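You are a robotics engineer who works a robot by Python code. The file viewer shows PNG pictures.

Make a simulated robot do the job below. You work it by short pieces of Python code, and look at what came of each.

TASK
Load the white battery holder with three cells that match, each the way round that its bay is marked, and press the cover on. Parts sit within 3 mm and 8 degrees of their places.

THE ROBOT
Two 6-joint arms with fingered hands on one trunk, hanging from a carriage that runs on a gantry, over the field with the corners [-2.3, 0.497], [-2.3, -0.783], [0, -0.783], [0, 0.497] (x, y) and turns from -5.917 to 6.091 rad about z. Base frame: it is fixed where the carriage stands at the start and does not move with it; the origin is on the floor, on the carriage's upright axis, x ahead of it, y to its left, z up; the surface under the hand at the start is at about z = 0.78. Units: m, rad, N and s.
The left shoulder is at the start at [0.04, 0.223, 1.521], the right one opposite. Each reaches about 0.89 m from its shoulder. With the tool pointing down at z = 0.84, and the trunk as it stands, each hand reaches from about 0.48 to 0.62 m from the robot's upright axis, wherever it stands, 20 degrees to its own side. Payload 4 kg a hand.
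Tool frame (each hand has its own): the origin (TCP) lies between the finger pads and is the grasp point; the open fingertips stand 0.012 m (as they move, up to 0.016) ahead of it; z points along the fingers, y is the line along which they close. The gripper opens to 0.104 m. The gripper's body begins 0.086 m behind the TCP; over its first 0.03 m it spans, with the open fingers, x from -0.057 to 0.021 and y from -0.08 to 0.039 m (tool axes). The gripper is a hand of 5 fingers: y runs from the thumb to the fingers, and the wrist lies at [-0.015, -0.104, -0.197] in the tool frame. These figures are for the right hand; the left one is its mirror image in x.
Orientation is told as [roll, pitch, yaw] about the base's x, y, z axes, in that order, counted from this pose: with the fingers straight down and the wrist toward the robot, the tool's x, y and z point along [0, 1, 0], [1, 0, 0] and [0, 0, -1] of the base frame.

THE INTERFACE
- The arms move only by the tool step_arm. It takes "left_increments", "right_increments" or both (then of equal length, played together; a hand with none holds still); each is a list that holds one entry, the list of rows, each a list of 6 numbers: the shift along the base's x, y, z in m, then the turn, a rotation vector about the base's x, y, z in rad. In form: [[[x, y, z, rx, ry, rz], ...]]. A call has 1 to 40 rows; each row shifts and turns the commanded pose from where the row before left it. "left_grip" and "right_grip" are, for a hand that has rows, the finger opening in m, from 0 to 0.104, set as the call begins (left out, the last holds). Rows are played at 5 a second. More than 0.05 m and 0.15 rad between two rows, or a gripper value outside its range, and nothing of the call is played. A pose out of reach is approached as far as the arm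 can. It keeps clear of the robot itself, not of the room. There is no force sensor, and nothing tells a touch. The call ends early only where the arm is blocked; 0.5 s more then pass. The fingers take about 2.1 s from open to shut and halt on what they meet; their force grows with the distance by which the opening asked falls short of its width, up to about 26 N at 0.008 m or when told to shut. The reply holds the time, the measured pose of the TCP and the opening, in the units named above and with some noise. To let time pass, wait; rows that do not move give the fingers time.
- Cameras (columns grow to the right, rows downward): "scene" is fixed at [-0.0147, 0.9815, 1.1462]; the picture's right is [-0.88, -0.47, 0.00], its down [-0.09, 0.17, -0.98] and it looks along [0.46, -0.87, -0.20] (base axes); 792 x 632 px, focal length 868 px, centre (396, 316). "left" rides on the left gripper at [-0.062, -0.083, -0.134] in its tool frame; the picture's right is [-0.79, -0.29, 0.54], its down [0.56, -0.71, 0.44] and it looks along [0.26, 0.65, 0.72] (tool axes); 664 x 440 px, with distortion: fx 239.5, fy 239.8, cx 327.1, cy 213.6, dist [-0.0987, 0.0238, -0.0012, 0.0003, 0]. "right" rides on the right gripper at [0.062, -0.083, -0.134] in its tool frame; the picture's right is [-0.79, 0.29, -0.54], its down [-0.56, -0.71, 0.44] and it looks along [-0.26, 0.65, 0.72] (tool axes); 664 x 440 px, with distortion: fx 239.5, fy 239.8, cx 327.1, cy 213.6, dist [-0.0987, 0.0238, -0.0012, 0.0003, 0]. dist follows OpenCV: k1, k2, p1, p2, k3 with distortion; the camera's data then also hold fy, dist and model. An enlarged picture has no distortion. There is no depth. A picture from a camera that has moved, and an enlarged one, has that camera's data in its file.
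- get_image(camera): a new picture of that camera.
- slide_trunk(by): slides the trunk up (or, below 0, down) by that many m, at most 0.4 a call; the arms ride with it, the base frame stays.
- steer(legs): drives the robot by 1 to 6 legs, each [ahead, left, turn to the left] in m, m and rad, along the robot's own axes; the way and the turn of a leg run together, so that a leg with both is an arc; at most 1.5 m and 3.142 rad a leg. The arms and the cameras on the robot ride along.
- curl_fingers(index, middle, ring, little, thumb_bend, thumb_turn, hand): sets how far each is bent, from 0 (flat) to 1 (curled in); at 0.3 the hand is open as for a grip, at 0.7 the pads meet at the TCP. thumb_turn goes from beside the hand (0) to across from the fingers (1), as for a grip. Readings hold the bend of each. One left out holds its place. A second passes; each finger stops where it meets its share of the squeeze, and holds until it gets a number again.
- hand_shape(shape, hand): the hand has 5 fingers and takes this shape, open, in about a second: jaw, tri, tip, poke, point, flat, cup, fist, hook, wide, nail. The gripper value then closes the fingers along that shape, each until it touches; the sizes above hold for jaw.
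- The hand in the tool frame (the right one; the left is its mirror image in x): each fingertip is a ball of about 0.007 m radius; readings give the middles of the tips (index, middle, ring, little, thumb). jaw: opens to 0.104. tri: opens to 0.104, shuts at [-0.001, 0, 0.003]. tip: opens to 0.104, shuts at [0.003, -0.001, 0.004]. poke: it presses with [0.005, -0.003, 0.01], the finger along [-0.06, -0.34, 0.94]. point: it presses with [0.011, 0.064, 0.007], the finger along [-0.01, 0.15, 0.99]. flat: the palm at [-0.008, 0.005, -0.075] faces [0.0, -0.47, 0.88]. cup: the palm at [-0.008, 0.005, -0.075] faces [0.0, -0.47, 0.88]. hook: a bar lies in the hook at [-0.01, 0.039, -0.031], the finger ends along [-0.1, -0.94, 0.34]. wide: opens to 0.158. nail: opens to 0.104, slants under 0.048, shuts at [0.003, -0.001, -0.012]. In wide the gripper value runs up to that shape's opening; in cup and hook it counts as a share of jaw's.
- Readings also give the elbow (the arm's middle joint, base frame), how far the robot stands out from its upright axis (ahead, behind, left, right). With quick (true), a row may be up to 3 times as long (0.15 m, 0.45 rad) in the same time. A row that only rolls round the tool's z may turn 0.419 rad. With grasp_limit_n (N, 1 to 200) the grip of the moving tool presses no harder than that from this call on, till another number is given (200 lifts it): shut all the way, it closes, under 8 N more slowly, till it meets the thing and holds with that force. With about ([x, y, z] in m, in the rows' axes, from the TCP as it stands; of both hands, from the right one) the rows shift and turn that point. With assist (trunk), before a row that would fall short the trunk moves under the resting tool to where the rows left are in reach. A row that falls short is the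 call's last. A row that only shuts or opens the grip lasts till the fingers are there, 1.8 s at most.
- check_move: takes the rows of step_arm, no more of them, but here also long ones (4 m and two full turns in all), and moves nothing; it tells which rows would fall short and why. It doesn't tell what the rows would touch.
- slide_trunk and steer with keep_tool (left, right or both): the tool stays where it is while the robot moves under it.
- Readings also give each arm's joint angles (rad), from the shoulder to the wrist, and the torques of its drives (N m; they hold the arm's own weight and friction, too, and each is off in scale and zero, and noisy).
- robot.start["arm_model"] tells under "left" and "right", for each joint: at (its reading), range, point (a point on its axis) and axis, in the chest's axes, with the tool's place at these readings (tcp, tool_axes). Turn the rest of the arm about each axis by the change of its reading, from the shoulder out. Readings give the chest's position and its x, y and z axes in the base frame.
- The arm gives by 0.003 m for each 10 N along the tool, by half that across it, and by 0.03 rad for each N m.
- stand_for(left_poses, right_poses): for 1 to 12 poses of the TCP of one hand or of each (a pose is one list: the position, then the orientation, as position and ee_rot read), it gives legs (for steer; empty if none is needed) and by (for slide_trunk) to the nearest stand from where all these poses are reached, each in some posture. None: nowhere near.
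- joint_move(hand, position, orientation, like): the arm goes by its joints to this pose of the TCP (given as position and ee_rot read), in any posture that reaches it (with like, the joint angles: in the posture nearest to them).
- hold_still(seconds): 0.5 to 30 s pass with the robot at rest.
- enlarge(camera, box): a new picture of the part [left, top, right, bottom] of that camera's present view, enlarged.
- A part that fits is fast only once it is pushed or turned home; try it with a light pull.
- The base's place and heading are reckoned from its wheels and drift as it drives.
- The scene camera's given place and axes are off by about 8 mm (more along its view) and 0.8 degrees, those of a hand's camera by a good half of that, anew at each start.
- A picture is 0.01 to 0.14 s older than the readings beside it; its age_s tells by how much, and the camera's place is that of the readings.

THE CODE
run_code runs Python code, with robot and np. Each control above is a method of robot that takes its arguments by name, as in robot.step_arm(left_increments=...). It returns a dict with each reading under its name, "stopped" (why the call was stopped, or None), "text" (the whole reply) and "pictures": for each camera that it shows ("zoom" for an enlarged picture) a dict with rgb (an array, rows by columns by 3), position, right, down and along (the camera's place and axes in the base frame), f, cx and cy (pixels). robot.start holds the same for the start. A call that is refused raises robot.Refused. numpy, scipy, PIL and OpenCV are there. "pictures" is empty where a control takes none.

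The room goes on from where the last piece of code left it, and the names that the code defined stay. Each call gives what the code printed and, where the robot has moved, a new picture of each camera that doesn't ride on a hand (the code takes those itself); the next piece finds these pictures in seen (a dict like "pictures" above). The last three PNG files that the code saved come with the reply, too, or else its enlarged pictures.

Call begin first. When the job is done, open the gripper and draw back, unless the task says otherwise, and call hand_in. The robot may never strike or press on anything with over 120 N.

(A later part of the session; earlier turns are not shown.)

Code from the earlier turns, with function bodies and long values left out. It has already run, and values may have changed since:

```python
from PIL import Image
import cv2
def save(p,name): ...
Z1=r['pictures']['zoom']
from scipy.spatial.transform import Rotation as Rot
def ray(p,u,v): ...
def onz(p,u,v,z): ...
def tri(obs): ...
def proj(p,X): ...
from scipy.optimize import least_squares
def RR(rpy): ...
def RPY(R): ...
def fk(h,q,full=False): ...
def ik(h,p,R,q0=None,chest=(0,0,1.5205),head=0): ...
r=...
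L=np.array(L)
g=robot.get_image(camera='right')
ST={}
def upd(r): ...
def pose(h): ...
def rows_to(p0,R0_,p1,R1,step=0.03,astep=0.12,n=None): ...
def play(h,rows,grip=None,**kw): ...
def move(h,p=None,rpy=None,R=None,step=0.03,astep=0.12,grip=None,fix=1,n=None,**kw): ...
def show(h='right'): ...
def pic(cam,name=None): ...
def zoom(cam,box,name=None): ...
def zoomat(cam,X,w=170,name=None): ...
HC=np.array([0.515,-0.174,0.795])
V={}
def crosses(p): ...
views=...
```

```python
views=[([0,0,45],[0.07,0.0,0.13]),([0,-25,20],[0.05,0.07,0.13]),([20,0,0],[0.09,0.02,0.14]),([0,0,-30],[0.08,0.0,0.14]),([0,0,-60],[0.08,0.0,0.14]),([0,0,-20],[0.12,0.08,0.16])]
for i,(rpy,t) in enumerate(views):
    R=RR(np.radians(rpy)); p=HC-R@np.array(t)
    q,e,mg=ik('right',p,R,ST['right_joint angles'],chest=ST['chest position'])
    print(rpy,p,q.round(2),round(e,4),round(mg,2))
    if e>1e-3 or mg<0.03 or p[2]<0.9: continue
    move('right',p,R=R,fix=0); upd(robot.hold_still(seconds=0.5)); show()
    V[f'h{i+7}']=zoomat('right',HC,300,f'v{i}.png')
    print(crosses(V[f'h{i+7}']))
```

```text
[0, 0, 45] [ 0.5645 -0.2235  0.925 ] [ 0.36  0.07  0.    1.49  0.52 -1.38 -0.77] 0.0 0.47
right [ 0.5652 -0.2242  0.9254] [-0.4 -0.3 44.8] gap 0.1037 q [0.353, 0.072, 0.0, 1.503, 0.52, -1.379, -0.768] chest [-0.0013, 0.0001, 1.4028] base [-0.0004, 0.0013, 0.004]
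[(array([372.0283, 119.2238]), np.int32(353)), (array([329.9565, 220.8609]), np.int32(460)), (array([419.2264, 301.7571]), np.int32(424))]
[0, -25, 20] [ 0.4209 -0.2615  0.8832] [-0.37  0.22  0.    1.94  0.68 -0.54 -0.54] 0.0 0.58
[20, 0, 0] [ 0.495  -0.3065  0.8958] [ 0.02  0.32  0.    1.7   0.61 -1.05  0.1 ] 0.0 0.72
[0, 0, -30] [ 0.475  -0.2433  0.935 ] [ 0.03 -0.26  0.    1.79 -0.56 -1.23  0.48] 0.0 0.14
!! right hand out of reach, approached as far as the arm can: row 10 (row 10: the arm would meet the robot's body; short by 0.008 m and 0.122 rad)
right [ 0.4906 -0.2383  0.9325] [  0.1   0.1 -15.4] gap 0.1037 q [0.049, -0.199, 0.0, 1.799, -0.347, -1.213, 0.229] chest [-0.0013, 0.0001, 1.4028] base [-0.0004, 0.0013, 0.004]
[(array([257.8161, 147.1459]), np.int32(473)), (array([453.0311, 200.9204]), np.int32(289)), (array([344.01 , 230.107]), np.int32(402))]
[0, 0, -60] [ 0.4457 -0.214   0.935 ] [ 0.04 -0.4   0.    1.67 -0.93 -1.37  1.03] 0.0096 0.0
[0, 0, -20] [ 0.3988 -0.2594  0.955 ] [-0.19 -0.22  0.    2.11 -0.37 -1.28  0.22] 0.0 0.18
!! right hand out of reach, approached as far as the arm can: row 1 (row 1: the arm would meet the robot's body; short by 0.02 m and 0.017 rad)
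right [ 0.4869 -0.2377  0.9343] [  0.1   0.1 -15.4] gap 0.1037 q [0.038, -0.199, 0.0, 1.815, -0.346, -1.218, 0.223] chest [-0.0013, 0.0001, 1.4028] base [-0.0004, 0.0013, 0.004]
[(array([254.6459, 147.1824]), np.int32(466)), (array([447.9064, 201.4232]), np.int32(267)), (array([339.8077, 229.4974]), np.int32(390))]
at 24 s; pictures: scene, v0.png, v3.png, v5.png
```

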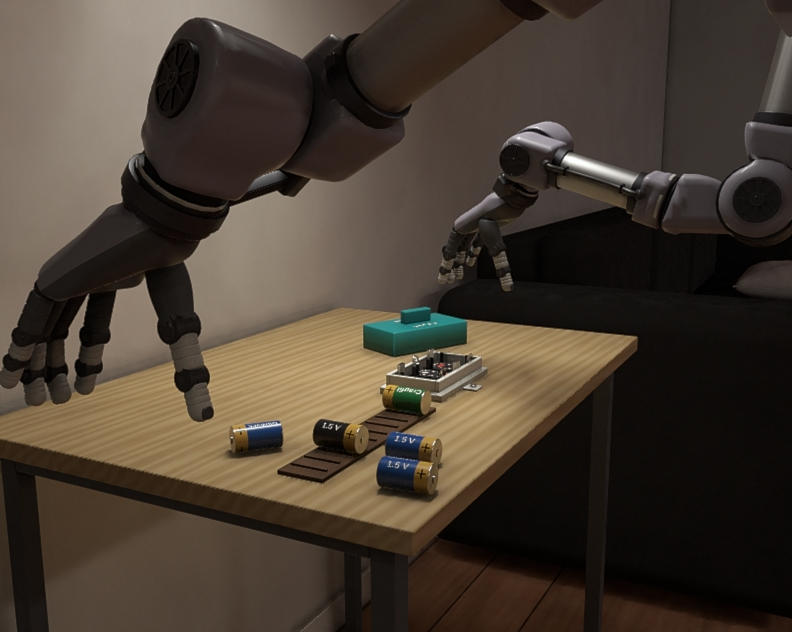

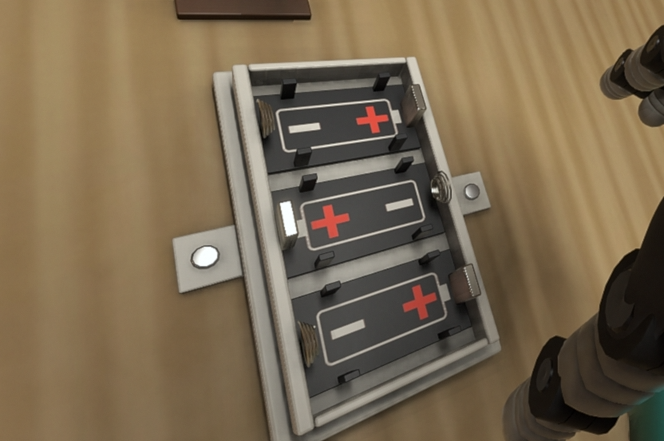

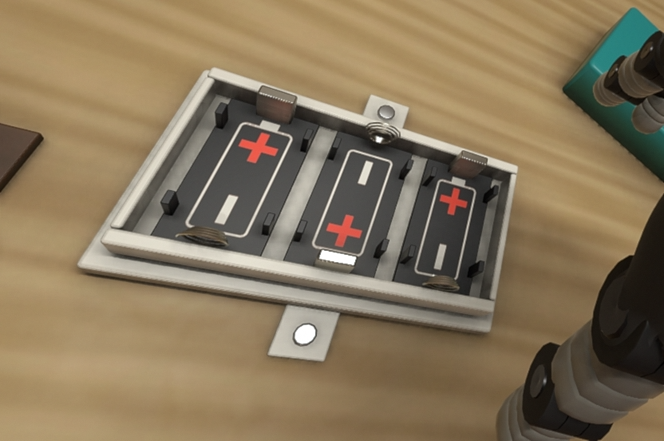

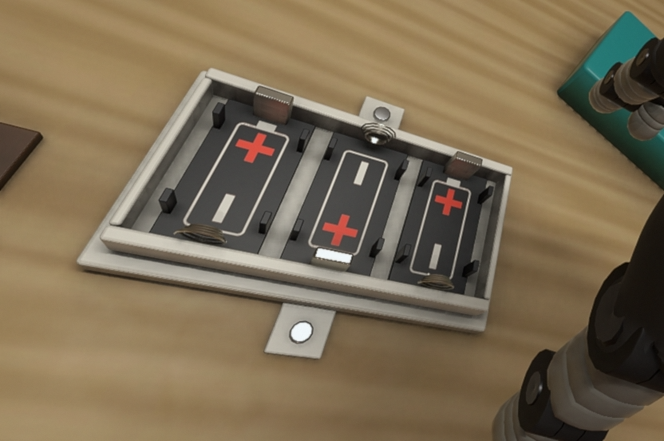

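```python
V['s']=dict(Z1); V['s']['tcp']=(np.array(robot.start['right_position']),RR(robot.start['right_ee_rot'])); V['s']['cam']='right'
CAL={'right':np.zeros(6),'left':np.zeros(6),'scene':np.zeros(6)}
def cal(p,c=None):
    c=CAL[p['cam']] if c is None else c
    Rc=np.stack([p['right'],p['down'],p['along']],1)
    U,_,Vt=np.linalg.svd(Rc);Rc=U@Vt
    q=dict(p); q['position']=np.array(p['position'])+Rc@c[:3]
    R2=Rc@Rot.from_rotvec(c[3:]).as_matrix()
    q['right'],q['down'],q['along']=R2.T
    return q
X0=np.array([[0.53,-0.122,0.79],[0.5,-0.174,0.79],[0.53,-0.226,0.79]])
OBS=[]
for k,p in V.items():
    cs=crosses(p)
    pr=proj(p,X0)
    for c,a in cs:
        j=np.argmin(np.linalg.norm(pr-c,axis=1))
        if np.linalg.norm(pr[j]-c)<40: OBS.append((k,j,c))
    Rc=np.stack([p['right'],p['down'],p['along']],1)
    print(k,len(cs),p['tcp'][1].T@(p['position']-p['tcp'][0]),(p['tcp'][1].T@Rc)[:,2])
def res(x):
    c=x[:6];X=x[6:].reshape(3,3);o=[]
    for k,j,uv in OBS: o+=list((proj(cal(V[k],c),X[j])[0]-uv)/1.0)
    return np.r_[o,c[:3]/0.004,c[3:]/0.007]
s=least_squares(res,np.r_[np.zeros(6),X0.ravel()],x_scale=0.001)
print(s.x[:6],s.x[6:].reshape(3,3)); print(s.fun.round(1))
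print(np.sqrt(np.diag(np.linalg.inv(s.jac.T@s.jac))))
```

```text
h0 3 [ 0.0617 -0.0839 -0.1338] [-0.258   0.6475  0.717 ]
h1 3 [ 0.0608 -0.0831 -0.134 ] [-0.2576  0.6487  0.7161]
h2 3 [ 0.0631 -0.0859 -0.1356] [-0.2577  0.6471  0.7176]
h3 3 [ 0.0626 -0.0841 -0.1349] [-0.256   0.6457  0.7194]
h4 3 [ 0.0628 -0.0829 -0.1355] [-0.2576  0.6459  0.7187]
h5 3 [ 0.0621 -0.0836 -0.1354] [-0.2589  0.6469  0.7172]
h6 3 [ 0.0624 -0.0848 -0.1338] [-0.2594  0.648   0.7162]
h7 3 [ 0.0642 -0.0843 -0.1345] [-0.2557  0.6471  0.7183]
h10 3 [ 0.0627 -0.0836 -0.1347] [-0.2576  0.6482  0.7165]
h12 3 [ 0.0621 -0.083  -0.1333] [-0.257   0.6474  0.7176]
s 3 [ 0.0629 -0.084  -0.1334] [-0.2567  0.6462  0.7186]
[ 0.0036 -0.0046  0.0053  0.0044 -0.0031 -0.0011] [[ 0.5375 -0.1236  0.8034]
 [ 0.5084 -0.1736  0.8036]
 [ 0.5389 -0.2227  0.8026]]
[-1.1 -1.  -0.7 -0.9 -0.9 -1.1  0.1 -0.1 -0.5  0.6 -0.4  0.3  1.5 -0.5  1.8 -1.   1.3 -1.3  1.5  0.4  1.7  0.1  1.5 -0.1 -0.  -0.1 -0.1 -0.2 -0.1 -0.1 -0.4
  0.8 -0.5  0.6 -0.5  0.7 -1.9 -0.8 -2.3 -1.  -2.2 -0.7  0.8 -0.5  0.8 -0.4  1.  -0.3 -1.8  0.7 -1.5  0.9 -1.7  0.9  0.8  1.5  1.   1.7  1.1  1.7  0.9  0.2
  0.3 -0.2  0.8  0.1  0.9 -1.1  1.3  0.6 -0.4 -0.2]
[0.0023 0.0018 0.0029 0.0024 0.0028 0.0019 0.0003 0.0003 0.004  0.0002 0.0002 0.004  0.0003 0.0002 0.004 ]
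at 24 s; pictures: none, as the robot has not moved
```

```python
def chk(h,p,R):
    p0,Rc=pose(h)
    r=robot.check_move(**{h+'_increments':[rows_to(p0,Rc,p,R,0.05,0.15)[:40]]})
    return r['text']
move('right',[0.54,-0.26,0.95],[0,0,0.3],fix=0)
views=[([0,-30,20],[0.07,0.03,0.19]),([0,-35,70],[0.07,0.03,0.19]),([30,0,20],[0.07,0.0,0.2]),([20,20,30],[0.07,0.0,0.17]),([0,25,10],[0.07,0.0,0.17])]
for i,(rpy,t) in enumerate(views):
    R=RR(np.radians(rpy)); p=HC-R@np.array(t)
    q,e,mg=ik('right',p,R,ST['right_joint angles'],chest=ST['chest position'])
    print(rpy,p,q.round(2),round(e,4),round(mg,2))
    if e>1e-3 or mg<0.03 or p[2]<0.905: continue
    print(chk('right',p,R))
    move('right',p,R=R,fix=0); upd(robot.hold_still(seconds=0.5)); show()
    V[f't{i}']=zoomat('right',HC,300,f'v{i}.png')
    print(crosses(V[f't{i}']))
```

```text
[0, -30, 20] [ 0.4253 -0.2812  0.9445] [-0.42  0.37  0.    2.07  0.69 -0.48 -0.38] 0.0 0.44
every row is in reach
right fingertips at the last pose, as now bent (base frame): [[0.472, -0.253, 0.971], [0.48, -0.272, 0.971], [0.486, -0.293, 0.974], [0.482, -0.319, 0.987], [0.38, -0.298, 0.913]]
right [ 0.4256 -0.2827  0.945 ] [  0.1 -30.   20. ] gap 0.1037 q [-0.424, 0.374, 0.0, 2.073, 0.689, -0.48, -0.38] chest [-0.0012, 0.0001, 1.4028] base [-0.0004, 0.0013, 0.004]
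[(array([321.096 , 154.8644]), np.int32(177)), (array([346.9588, 223.1856]), np.int32(97)), (array([429.4021, 254.7165]), np.int32(194))]
[0, -35, 70] [ 0.5351 -0.3234  0.9334] [ 0.5   0.52  0.    0.9   1.71 -1.51 -1.66] 0.0 0.5
every row is in reach
right fingertips at the last pose, as now bent (base frame): [[0.543, -0.272, 0.964], [0.563, -0.278, 0.963], [0.582, -0.287, 0.967], [0.6, -0.308, 0.979], [0.521, -0.366, 0.897]]
right [ 0.5384 -0.3205  0.9323] [  0.  -35.2  70.2] gap 0.1037 q [0.501, 0.51, 0.0, 0.888, 1.712, -1.506, -1.667] chest [-0.0013, 0.0001, 1.4028] base [-0.0004, 0.0013, 0.004]
[(array([382.3852, 177.8115]), np.int32(122)), (array([382.7143, 284.6873]), np.int32(259))]
[30, 0, 20] [ 0.5699 -0.3249  0.9332] [ 0.47  0.41  0.    1.17  1.09 -1.3  -0.39] 0.0 0.7
every row is in reach
right fingertips at the last pose, as now bent (base frame): [[0.619, -0.296, 0.936], [0.626, -0.313, 0.925], [0.633, -0.331, 0.918], [0.639, -0.361, 0.922], [0.512, -0.346, 0.932]]
right [ 0.5693 -0.3271  0.9328] [30.  -0.4 19.8] gap 0.1037 q [0.457, 0.417, 0.0, 1.189, 1.101, -1.302, -0.387] chest [-0.0013, 0.0001, 1.4028] base [-0.0004, 0.0013, 0.004]
[(array([332.9241, 148.2991]), np.int32(224)), (array([335.6405, 226.9444]), np.int32(306)), (array([433.2712, 239.1144]), np.int32(306))]
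[20, 20, 30] [ 0.6172 -0.2581  0.9226] [ 0.98  0.11  0.    0.42  0.49 -1.32 -0.54] 0.0 0.38
every row is in reach
right fingertips at the last pose, as now bent (base frame): [[0.658, -0.22, 0.904], [0.666, -0.238, 0.896], [0.675, -0.257, 0.893], [0.689, -0.282, 0.902], [0.567, -0.285, 0.942]]
right [ 0.6154 -0.258   0.9236] [20.2 20.6 30.1] gap 0.1038 q [0.948, 0.106, 0.0, 0.478, 0.482, -1.358, -0.522] chest [-0.0013, 0.0001, 1.4028] base [-0.0004, 0.0013, 0.004]
[(array([333.1976, 124.0851]), np.int32(329)), (array([331.1532, 225.8468]), np.int32(385)), (array([429.9732, 263.0774]), np.int32(336))]
[0, 25, 10] [ 0.5979 -0.2305  0.9491] [ 0.68 -0.07  0.    1.05 -0.03 -1.52 -0.14] 0.0 0.33
every row is in reach
right fingertips at the last pose, as now bent (base frame): [[0.647, -0.21, 0.922], [0.651, -0.231, 0.921], [0.657, -0.251, 0.924], [0.665, -0.274, 0.942], [0.545, -0.239, 0.972]]
right [ 0.5985 -0.2306  0.9495] [ 0.1 24.8 10. ] gap 0.1038 q [0.672, -0.073, 0.0, 1.065, -0.028, -1.527, -0.136] chest [-0.0013, 0.0001, 1.4028] base [-0.0004, 0.0013, 0.004]
[(array([306.0372, 126.8564]), np.int32(376)), (array([336.8342, 229.3743]), np.int32(374)), (array([447.5194, 240.971 ]), np.int32(310))]
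at 36 s; pictures: scene, v2.png, v3.png, v4.png
```

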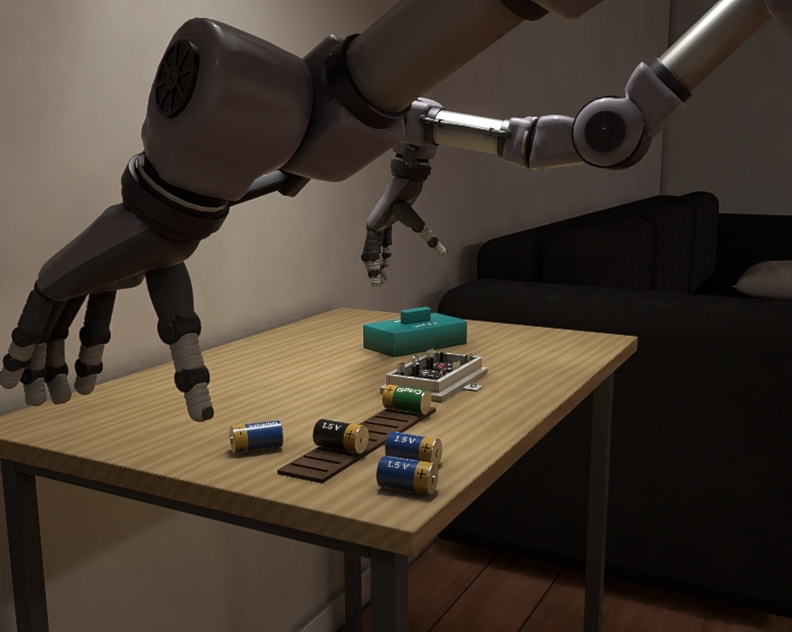

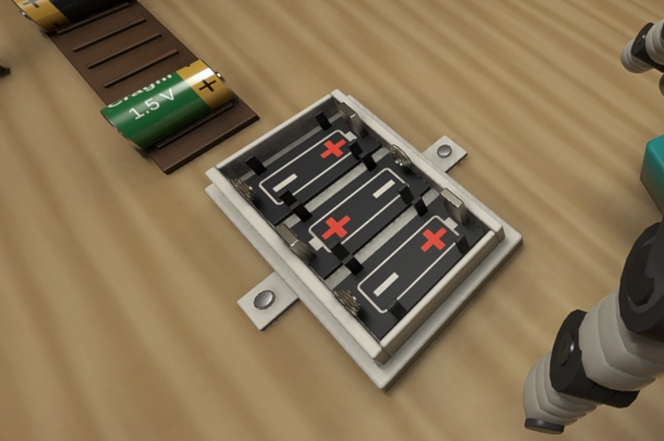

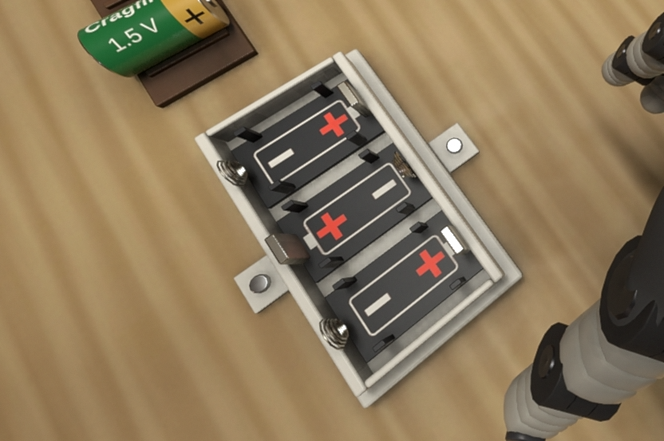

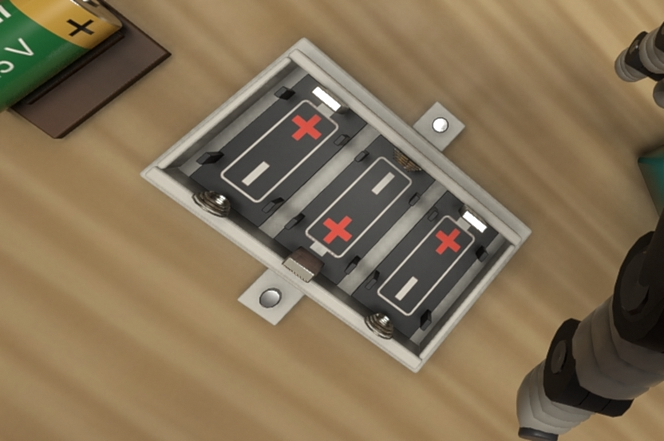

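```python
X0=s.x[6:].reshape(3,3)
def mkobs():
    O=[]
    for k,p in V.items():
        cs=crosses(p); pr=proj(cal(p,s.x[:6]),X0)
        for c,a in cs:
            j=np.argmin(np.linalg.norm(pr-c,axis=1))
            if k=='t0' and j==1: continue
            if k=='t1' and j==0: continue
            if np.linalg.norm(pr[j]-c)<25: O.append((k,j,c))
    return O
OBS=mkobs()
s=least_squares(res,s.x,x_scale=0.001,loss='soft_l1')
print(s.x[:6],s.x[6:].reshape(3,3)); 
for i,(k,j,c) in enumerate(OBS): print(k,j,s.fun[2*i:2*i+2].round(1),end='; ')
print(np.sqrt(np.diag(np.linalg.inv(s.jac.T@s.jac))))
CAL['right']=s.x[:6].copy()
V['top']=zoomat('right',HC+[0.008,0,0.01],200,'a.png')
```

```text
[-0.0002 -0.0019  0.0099  0.0038 -0.0023 -0.0009] [[ 0.5375 -0.1235  0.7965]
 [ 0.5083 -0.1736  0.7971]
 [ 0.5385 -0.2228  0.7967]]
h0 0 [-1.1 -0.6]; h0 2 [-0.5 -0.4]; h0 1 [-0.6 -0.7]; h1 0 [-0.   0.3]; h1 1 [-0.3  0.8]; h1 2 [-0.1  0.5]; h2 0 [ 1.5 -0.2]; h2 1 [ 2.1 -0.8]; h2 2 [ 1.4 -1. ]; h3 0 [1.4 0.6]; h3 1 [1.6 0.3]; h3 2 [ 1.1 -0.1]; h4 0 [-0.2  0.1]; h4 1 [-0.3 -0.1]; h4 2 [-0.5 -0.4]; h5 0 [-0.6  1.1]; h5 1 [-0.6  0.7]; h5 2 [-0.8  0.4]; h6 0 [-2.  -0.6]; h6 1 [-2.4 -0.9]; h6 2 [-2.8 -0.8]; h7 0 [ 0.6 -0.2]; h7 1 [ 0.7 -0.1]; h7 2 [ 0.8 -0. ]; h10 0 [-1.8  1.1]; h10 2 [-1.1  1.2]; h10 1 [-1.4  1.1]; h12 0 [0.8 1.8]; h12 2 [1.4 1.9]; h12 1 [1.4 1.9]; s 0 [0.9 0.3]; s 2 [0.5 0.5]; s 1 [1.1 0.2]; t0 0 [ 0.2 -0.7]; t0 2 [-0.6 -0.5]; t1 2 [3.1 2. ]; t2 0 [-0.9 -0.8]; t2 1 [-1.1 -1.5]; t2 2 [-0.9 -1.4]; t3 0 [ 2.2 -0.1]; t3 1 [2.  0.1]; t3 2 [2.4 0. ]; t4 0 [-1.4 -0.9]; t4 1 [-1.4 -0.6]; t4 2 [-1.4 -0.6]; [0.0011 0.0008 0.0012 0.003  0.0035 0.0024 0.0003 0.0004 0.0008 0.0003 0.0003 0.0009 0.0003 0.0003 0.0007]
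at 36 s; pictures: a.png
```

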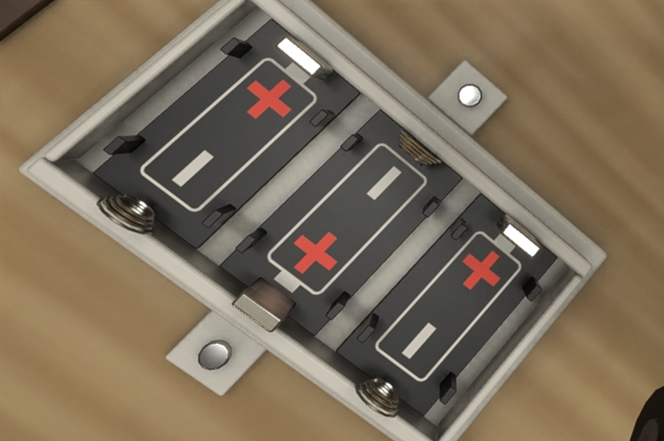

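```python
XC=s.x[6:].reshape(3,3).copy()
def fixview(p,X=None,skip=()):
    X=XC if X is None else X
    q=cal(p); cs=crosses(p); pr=proj(q,X); O=[]
    for c,a in cs:
        j=np.argmin(np.linalg.norm(pr-c,axis=1))
        if np.linalg.norm(pr[j]-c)<20 and j not in skip: O.append((j,c))
    def f(d):
        qq=dict(q);qq['position']=q['position']+d
        return np.r_[np.concatenate([proj(qq,X[j])[0]-c for j,c in O])/0.3,d/0.001]
    d=least_squares(f,np.zeros(3),x_scale=0.001).x
    q['position']=q['position']+d
    return q
W={k:fixview(p,skip={'t0':(1,),'t1':(0,)}.get(k,())) for k,p in V.items()}
from PIL import ImageDraw
def ortho(p,z,x0,x1,y0,y1,sc=5000,grid=0.01,name=None):
    # picture: right = -y , up = +x
    w=int((y1-y0)*sc);h=int((x1-x0)*sc)
    yy=y1-(np.arange(w))/sc; xx=x1-(np.arange(h))/sc
    Y,X=np.meshgrid(yy,xx)
    uv=proj(p,np.stack([X.ravel(),Y.ravel(),np.full(X.size,z)],1)).astype(np.float32)
    im=cv2.remap(p['rgb'],uv[:,0].reshape(h,w),uv[:,1].reshape(h,w),cv2.INTER_CUBIC)
    I=Image.fromarray(im);d=ImageDraw.Draw(I,'RGBA')
    if grid:
        for x in np.arange(np.ceil(x0/grid)*grid,x1,grid):
            d.line([(0,(x1-x)*sc),(w,(x1-x)*sc)],fill=(0,255,255,70));d.text((2,(x1-x)*sc),f'{x:.3f}',fill=(255,255,0,255))
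        for y in np.arange(np.ceil(y0/grid)*grid,y1,grid):
            d.line([((y1-y)*sc,0),((y1-y)*sc,h)],fill=(0,255,255,70));d.text(((y1-y)*sc+1,2),f'{y:.3f}',fill=(255,255,0,255))
    if name: I.save(name)
    return I
ortho(W['top'],0.7968,0.445,0.60,-0.27,-0.075,name='a.png')
def up(p,box,k=3,name=None):
    l,t,r_,b=box
    I=Image.fromarray(p['rgb'][t:b,l:r_]).resize(((r_-l)*k,(b-t)*k),Image.BICUBIC)
    d=ImageDraw.Draw(I,'RGBA')
    for u in range((l//20+1)*20,r_,20): d.line([((u-l+.5)*k,0),((u-l+.5)*k,I.size[1])],fill=(0,255,255,50));d.text(((u-l+.5)*k,0),str(u),fill=(255,255,0,255))
    for v in range((t//20+1)*20,b,20): d.line([(0,(v-t+.5)*k),(I.size[0],(v-t+.5)*k)],fill=(0,255,255,50));d.text((0,(v-t+.5)*k),str(v),fill=(255,255,0,255))
    if name:I.save(name)
    return I
up(W['h4'],(70,40,530,440),2,'b.png');up(W['h0'],(20,10,580,420),2,'c.png')
```

```text
at 36 s; pictures: a.png, b.png, c.png
```

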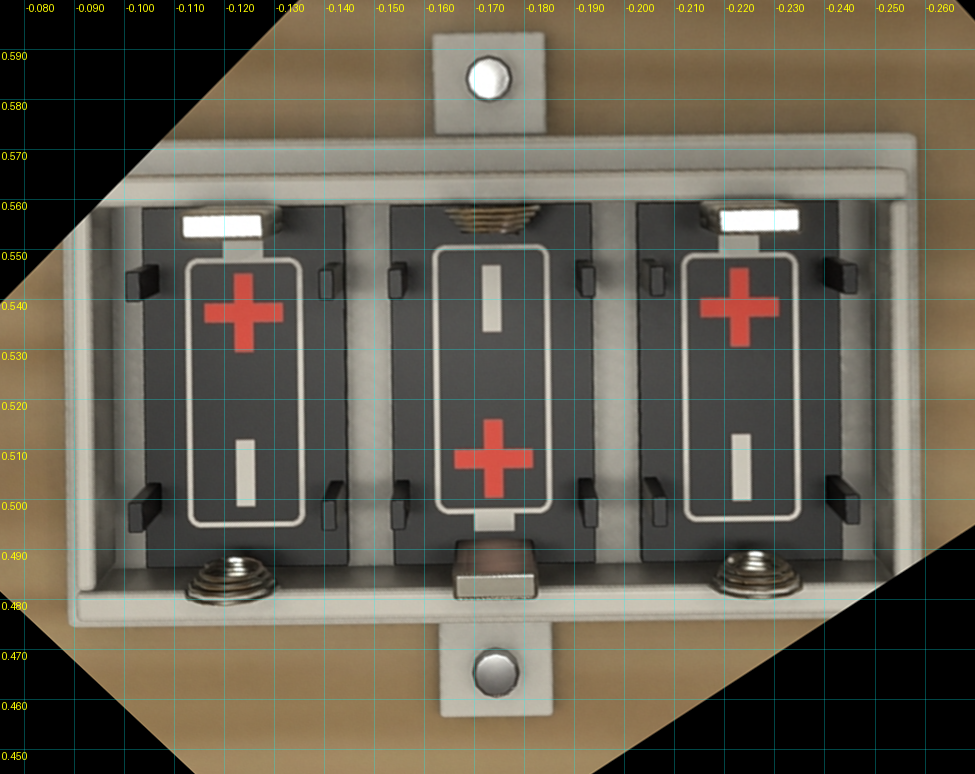

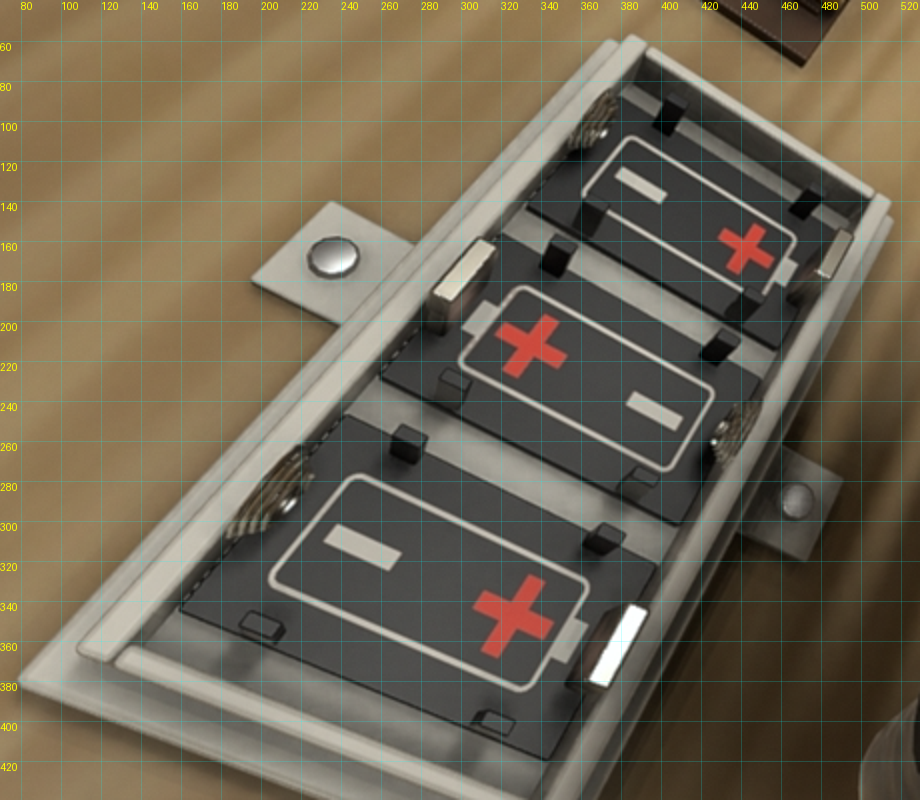

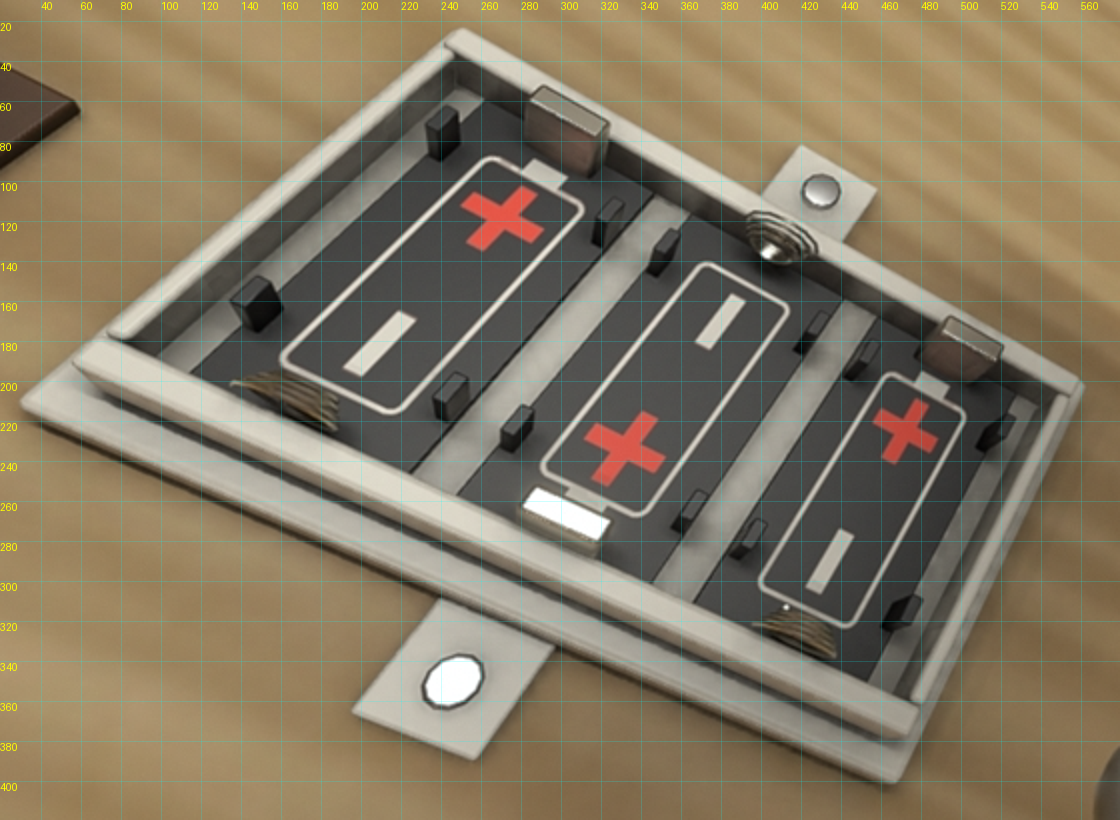

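```python
def h4(u,v): return (W['h4'],70+u/2-.5,40+v/2-.5)
def h0(u,v): return (W['h0'],20+u/2-.5,10+v/2-.5)
def tp(u,v): return (W['top'],u,v)
F={'plate3top':[h4(619,646),tp(521.5,239),h0(973,334)],
 'plate2top':[h4(464,273),h0(566,514),tp(257,313)],
 'plate1top':[h4(834,255),h0(570,112),tp(299,56)],
 'spring2tip':[h4(718,441),h0(772,252)],
 'spring3tip':[h4(290,503),tp(380,390)],
 'spring1tip':[h4(603,133),tp(131,208)],
 'wall near-right':[h4(78,651),h0(908,737)],
 'wall near-left':[h4(633,35),h0(73,364)],
 'wall far-left':[h4(891,200),h0(459,29)],
 'base near-right':[h4(18,681),h0(895,782)],
 'base near-left':[h4(612,38),h0(21,403)],
 'tab near-left':[h4(332,202),h0(352,711),tp(166,358)],
 'tab near-right':[h4(251,279),h0(473,759),tp(220,396)],
 'post 3 far right top':[h4(497,723),h0(1003,428),tp(536,285)],
 'post 1 near left top':[h4(675,103),h0(250,291),tp(117,145)],
}
for k,o in F.items(): print(k,*tri(o))
Zh=zoom('scene',[370,320,502,425],'a.png')
```

```text
plate3top [ 0.5577 -0.2224  0.8204] [0.0005, 0.0001, 0.0006]
plate2top [ 0.4897 -0.1741  0.8196] [0.0003, 0.0004, 0.0003]
plate1top [ 0.5561 -0.1236  0.8195] [0.0002, 0.0001, 0.0001]
spring2tip [ 0.5569 -0.1738  0.8039] [0.0008, 0.0008]
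spring3tip [ 0.4917 -0.2228  0.8118] [0.0011, 0.0011]
spring1tip [ 0.4902 -0.1235  0.8105] [0.0013, 0.0013]
wall near-right [ 0.4821 -0.2539  0.8085] [0.0004, 0.0004]
wall near-left [ 0.4803 -0.0947  0.8101] [0.0006, 0.0006]
wall far-left [ 0.5637 -0.0932  0.8104] [0.0002, 0.0002]
base near-right [ 0.4754 -0.2603  0.7908] [0.0, 0.0]
base near-left [ 0.4738 -0.0882  0.7934] [0.0005, 0.0005]
tab near-left [ 0.4524 -0.1631  0.7851] [0.0003, 0.0002, 0.0002]
tab near-right [ 0.4524 -0.1856  0.7846] [0.0002, 0.0001, 0.0002]
post 3 far right top [ 0.5471 -0.2412  0.8065] [0.0009, 0.0005, 0.0007]
post 1 near left top [ 0.5006 -0.1059  0.8118] [0.0004, 0.0004, 0.0003]
at 36 s; pictures: a.png
```

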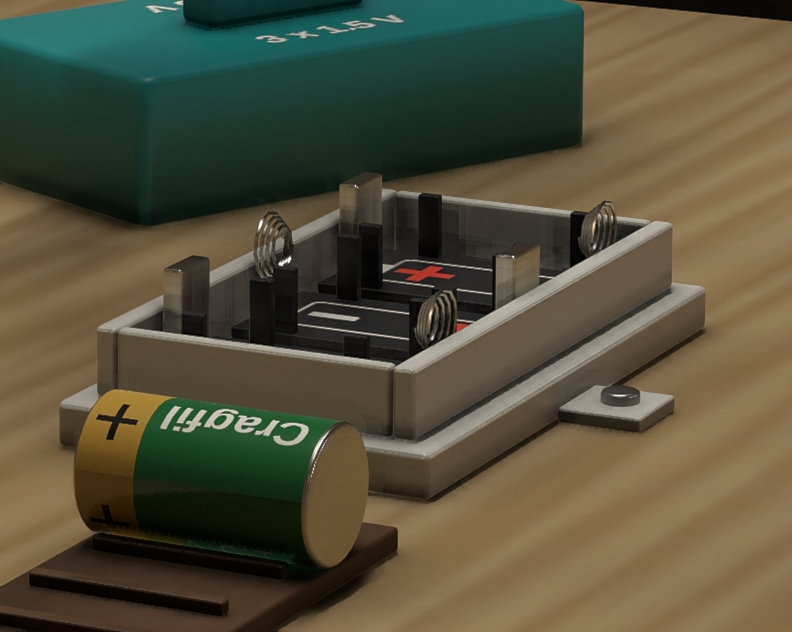

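```python
print(W['top']['position'])
A=zoomat('right',[0.49,-0.1235,0.8135],100,'a.png')
B=zoomat('right',[0.555,-0.1735,0.8135],100,'b.png')
d=W['top']['position']-cal(V['top'])['position']
A=cal(A);A['position']=A['position']+d;B=cal(B);B['position']=B['position']+d
i1=ortho(A,0.8135,0.475,0.505,-0.14,-0.105,sc=15000,grid=0.005)
i2=ortho(B,0.8135,0.54,0.57,-0.19,-0.155,sc=15000,grid=0.005)
I=Image.new('RGB',(i1.size[0]*2+10,i1.size[1]));I.paste(i1,(0,0));I.paste(i2,(i1.size[0]+10,0));I.save('c.png')
```

```text
[ 0.572  -0.1734  1.098 ]
at 36 s; pictures: a.png, b.png, c.png
```

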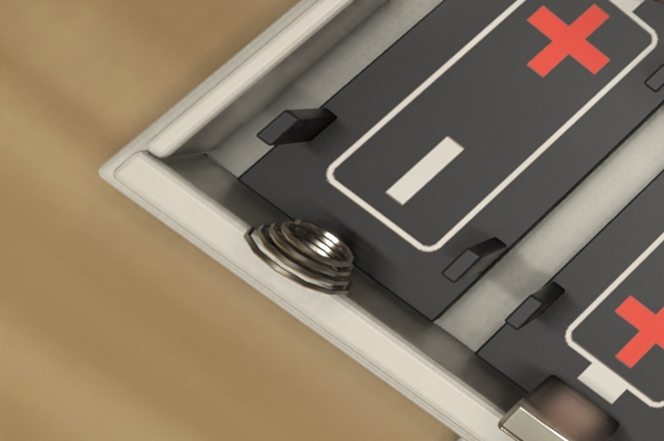

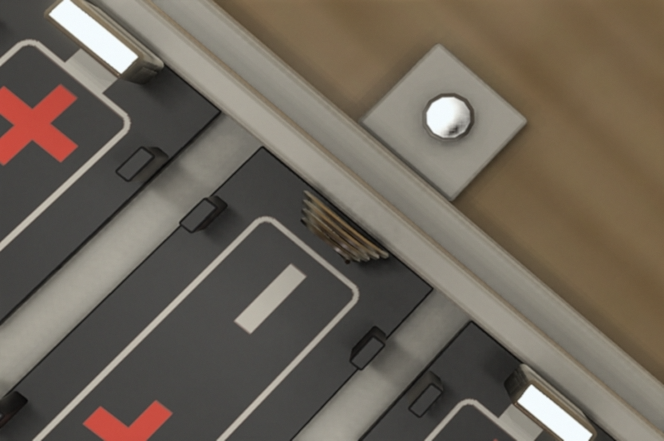

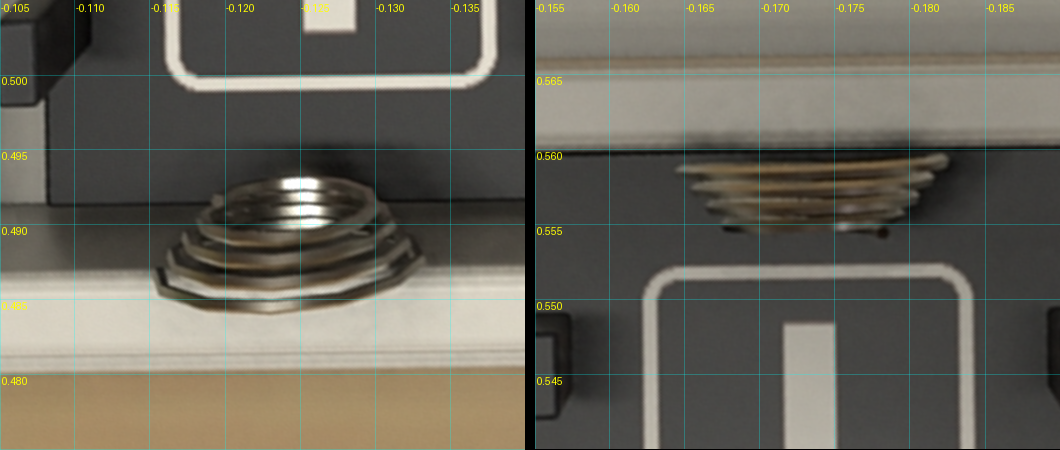

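```python
CC=np.array([0.66,-0.39,0.82])
C={}
for i,(rpy,t) in enumerate([([0,10,0],[0.09,0.02,0.17]),([0,0,-40],[0.09,0.02,0.15]),([0,-10,30],[0.07,0.05,0.15])]):
    R=RR(np.radians(rpy)); p=CC-R@np.array(t)
    q,e,mg=ik('right',p,R,ST['right_joint angles'],chest=ST['chest position'])
    print(rpy,p,q.round(2),round(e,4),round(mg,2))
    if e>1e-3 or mg<0.03 or p[2]<0.93: continue
    print(chk('right',p,R))
    move('right',p,R=R,fix=0); upd(robot.hold_still(seconds=0.5)); show()
    C[i]=cal(zoomat('right',CC,330,f'v{i}.png'))
```

```text
[0, 10, 0] [ 0.6698 -0.48    0.9909] [ 1.    0.35  0.    0.5   0.34 -1.08 -0.34] 0.0 0.47
every row is in reach
right fingertips at the last pose, as now bent (base frame): [[0.726, -0.469, 0.978], [0.727, -0.49, 0.976], [0.728, -0.511, 0.98], [0.727, -0.534, 0.999], [0.611, -0.48, 0.999]]
right [ 0.669  -0.479   0.9888] [-0.1 10.1  0.2] gap 0.1038 q [1.0, 0.346, 0.0, 0.504, 0.333, -1.087, -0.346] chest [-0.0013, 0.0001, 1.4028] base [-0.0004, 0.0013, 0.004]
[0, 0, -40] [ 0.5868 -0.4461  0.97  ] [ 0.4   0.26  0.    1.37 -0.15 -1.26  0.67] 0.0 0.66
every row is in reach
right fingertips at the last pose, as now bent (base frame): [[0.639, -0.475, 0.969], [0.626, -0.492, 0.968], [0.612, -0.508, 0.972], [0.594, -0.524, 0.99], [0.542, -0.408, 0.97]]
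right [ 0.5886 -0.4459  0.9717] [  0.2  -0.2 -40.2] gap 0.1038 q [0.407, 0.257, 0.0, 1.372, -0.152, -1.264, 0.672] chest [-0.0013, 0.0001, 1.4028] base [-0.0004, 0.0013, 0.004]
[0, -10, 30] [ 0.6298 -0.4883  0.959 ] [ 0.7   0.55  0.    0.81  1.1  -1.11 -1.06] 0.0 0.77
every row is in reach
right fingertips at the last pose, as now bent (base frame): [[0.673, -0.45, 0.966], [0.685, -0.468, 0.966], [0.695, -0.486, 0.97], [0.701, -0.511, 0.987], [0.579, -0.518, 0.947]]
right [ 0.6285 -0.4907  0.9585] [ -0.4 -10.1  30. ] gap 0.1038 q [0.675, 0.555, 0.0, 0.846, 1.105, -1.103, -1.042] chest [-0.0013, 0.0001, 1.4028] base [-0.0004, 0.0013, 0.004]
at 44 s; pictures: scene, v0.png, v1.png, v2.png
```

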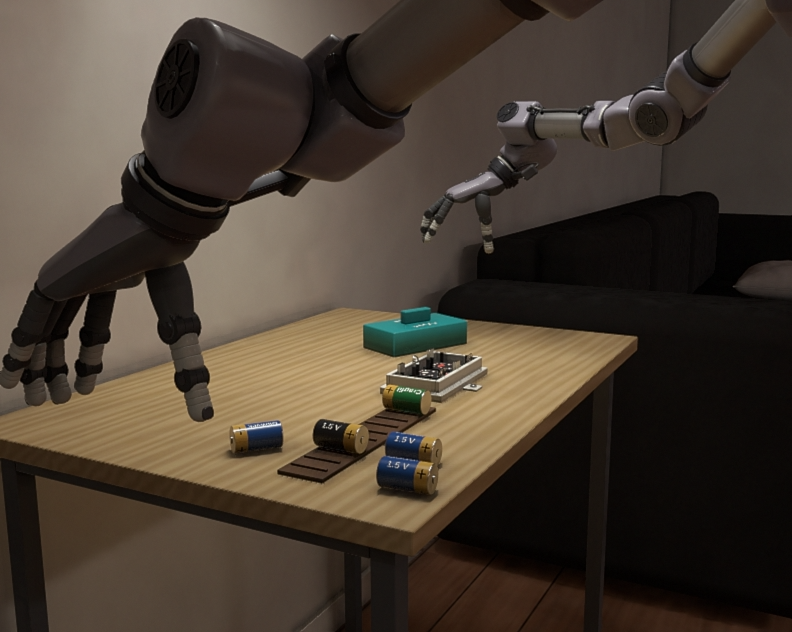

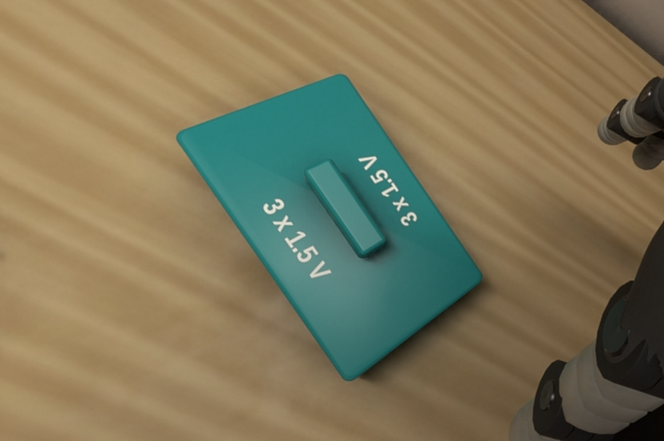

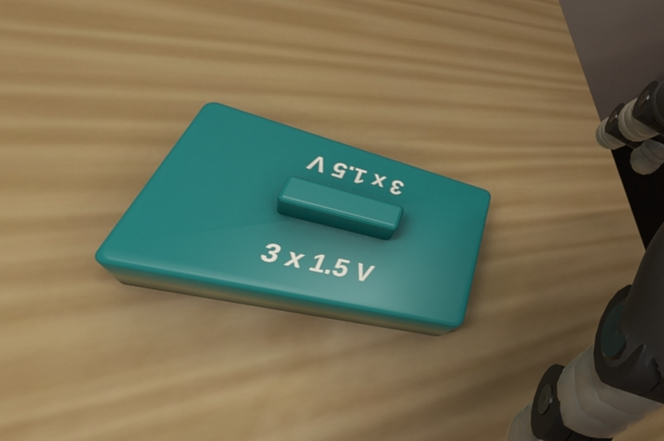

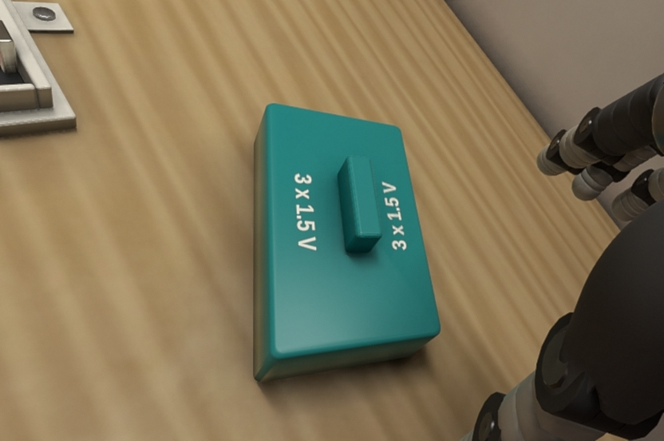

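```python
F={'nearleft':[(C[0],176,135),(C[1],95,257),(C[2],268,103)],
'farleft':[(C[0],343,72),(C[1],209,100),(C[2],399,126)],
'farright':[(C[0],485,280),(C[1],492,192),(C[2],441,334)],
'nearright':[(C[0],347,381),(C[1],461,328),(C[2],272,358)],
'Vtip':[(C[0],312,277),(C[1],361,281),(C[2],298,246)],
'knobFL':[(C[0],329,159),(C[1],291,177),(C[2],368,157)],
'knobFR':[(C[0],386,240),(C[1],404,206),(C[2],381,234)],
'botNR':[(C[1],446,336),(C[2],257,381)],
}
CP={}
for k,o in F.items(): CP[k],e=tri(o);print(k,CP[k],e)
ortho(C[0],CP['Vtip'][2],0.56,0.76,-0.50,-0.28,sc=4000,name='a.png')
Zs=zoom('scene',[350,295,510,422],'b.png')
```

```text
nearleft [ 0.6553 -0.2924  0.8223] [0.0007, 0.0004, 0.0004]
farleft [ 0.739  -0.3293  0.823 ] [0.0008, 0.0004, 0.0007]
farright [ 0.6696 -0.4832  0.823 ] [0.0013, 0.0006, 0.0008]
nearright [ 0.586  -0.4442  0.8215] [0.0012, 0.0017, 0.0007]
Vtip [ 0.6242 -0.3945  0.8212] [0.0009, 0.0008, 0.0005]
knobFL [ 0.6795 -0.3636  0.847 ] [0.0014, 0.0009, 0.001]
knobFR [ 0.6567 -0.4159  0.8479] [0.0013, 0.0004, 0.001]
botNR [ 0.5848 -0.445   0.788 ] [0.0009, 0.0009]
at 44 s; pictures: a.png, b.png
```

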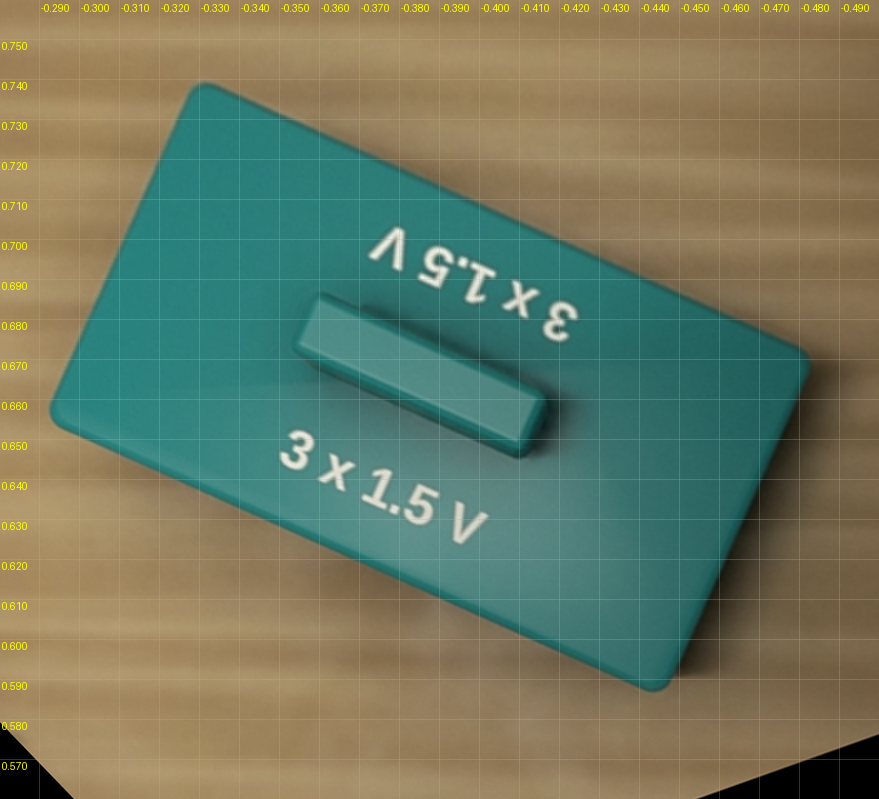

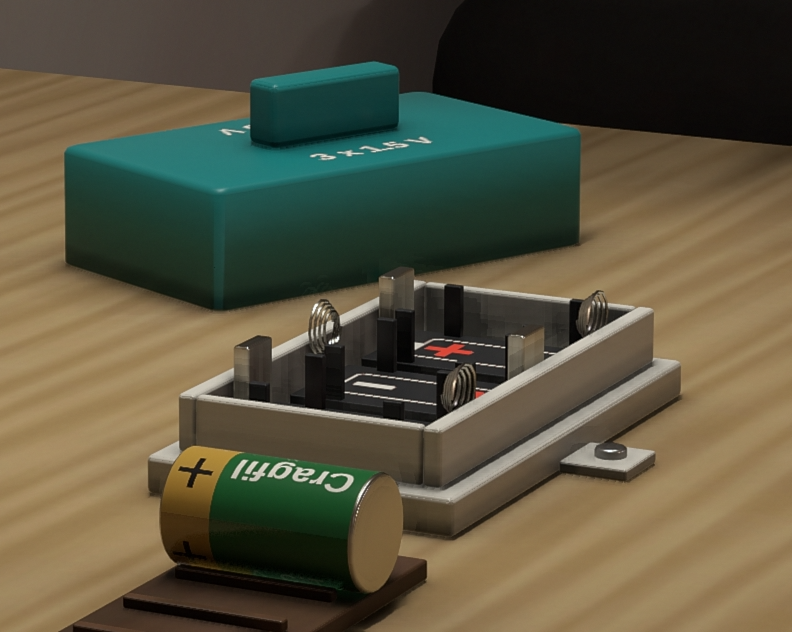

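```python
move('right',[0.52,-0.25,1.0],[0,0,np.radians(45)],fix=0)
print(chk('left',np.array([0.50,0.33,1.03]),RR([0,0,0])))
move('left',[0.50,0.33,1.03],[0,0,0],fix=0); show('left'); print(ST['left_elbow'],ST['stands out'])
r=upd(robot.steer(legs=[[0,0.3,0]])); show(); show('left')
P=pic('right','a.png')
```

```text
every row is in reach
left fingertips at the last pose, as now bent (base frame): [[0.557, 0.319, 1.027], [0.558, 0.34, 1.026], [0.558, 0.361, 1.03], [0.554, 0.385, 1.048], [0.44, 0.33, 1.028]]
left [0.4975 0.3309 1.0299] [0.1 0.  0.1] gap 0.1036 q [0.136, 0.258, 0.0, 2.035, 0.223, -1.511, 0.115] chest [-0.0014, 0.0002, 1.4028] base [-0.0004, 0.0013, 0.004]
[0.115, 0.3096, 1.0774] [0.608, 0.094, 0.393, 0.38]
right [0.5205 0.0487 1.001 ] [-0.1  0.3 45. ] gap 0.1038 q [0.278, 0.185, 0.0, 1.843, 0.62, -1.602, -0.606] chest [0.0002, 0.298, 1.4022] base [0.001, 0.2992, 0.002]
left [0.4979 0.6271 1.0295] [0.  0.  0.1] gap 0.1036 q [0.136, 0.26, 0.0, 2.033, 0.227, -1.511, 0.115] chest [0.0002, 0.298, 1.4022] base [0.001, 0.2992, 0.002]
at 51 s; pictures: scene, a.png
```

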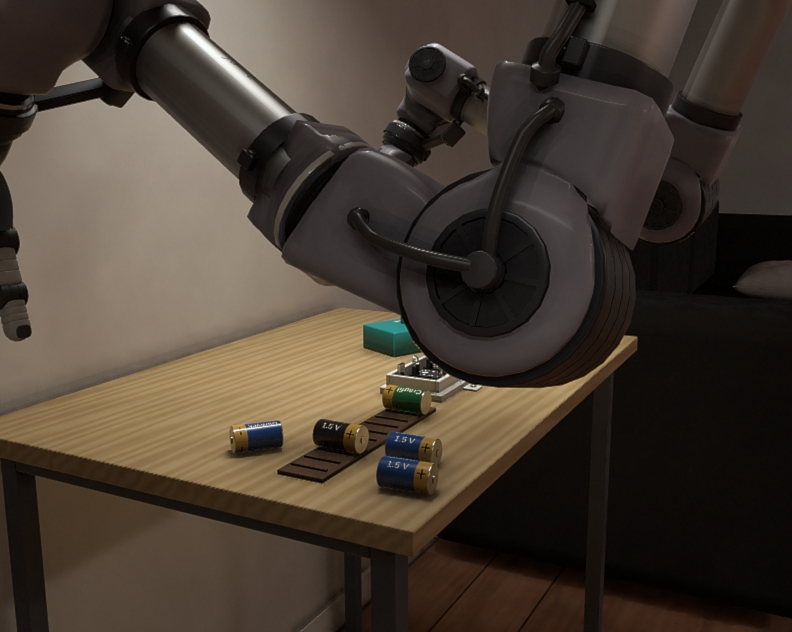

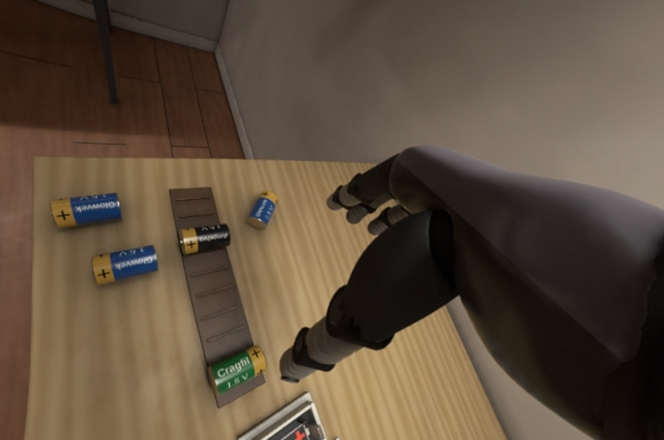

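```python
P=cal(P)
ZC=0.7815+0.0166
for n,uv in dict(b3=(86,210),b2=(125,264),b1=(263,210),blk=(204,239),grn=(238,368)).items(): print(n,onz(P,*uv,ZC))
A=cal(zoom('right',[30,170,200,300],'a.png'))
B=cal(zoom('right',[170,170,310,263],'b.png'))
ortho(A,ZC,0.31,0.47,0.07,0.26,name='c.png')
```

```text
b3 [0.3708 0.2117 0.7981]
b2 [0.4025 0.139  0.7981]
b1 [0.5911 0.1887 0.7981]
blk [0.4932 0.1546 0.7981]
grn [ 0.4953 -0.0142  0.7981]
at 51 s; pictures: a.png, b.png, c.png
```

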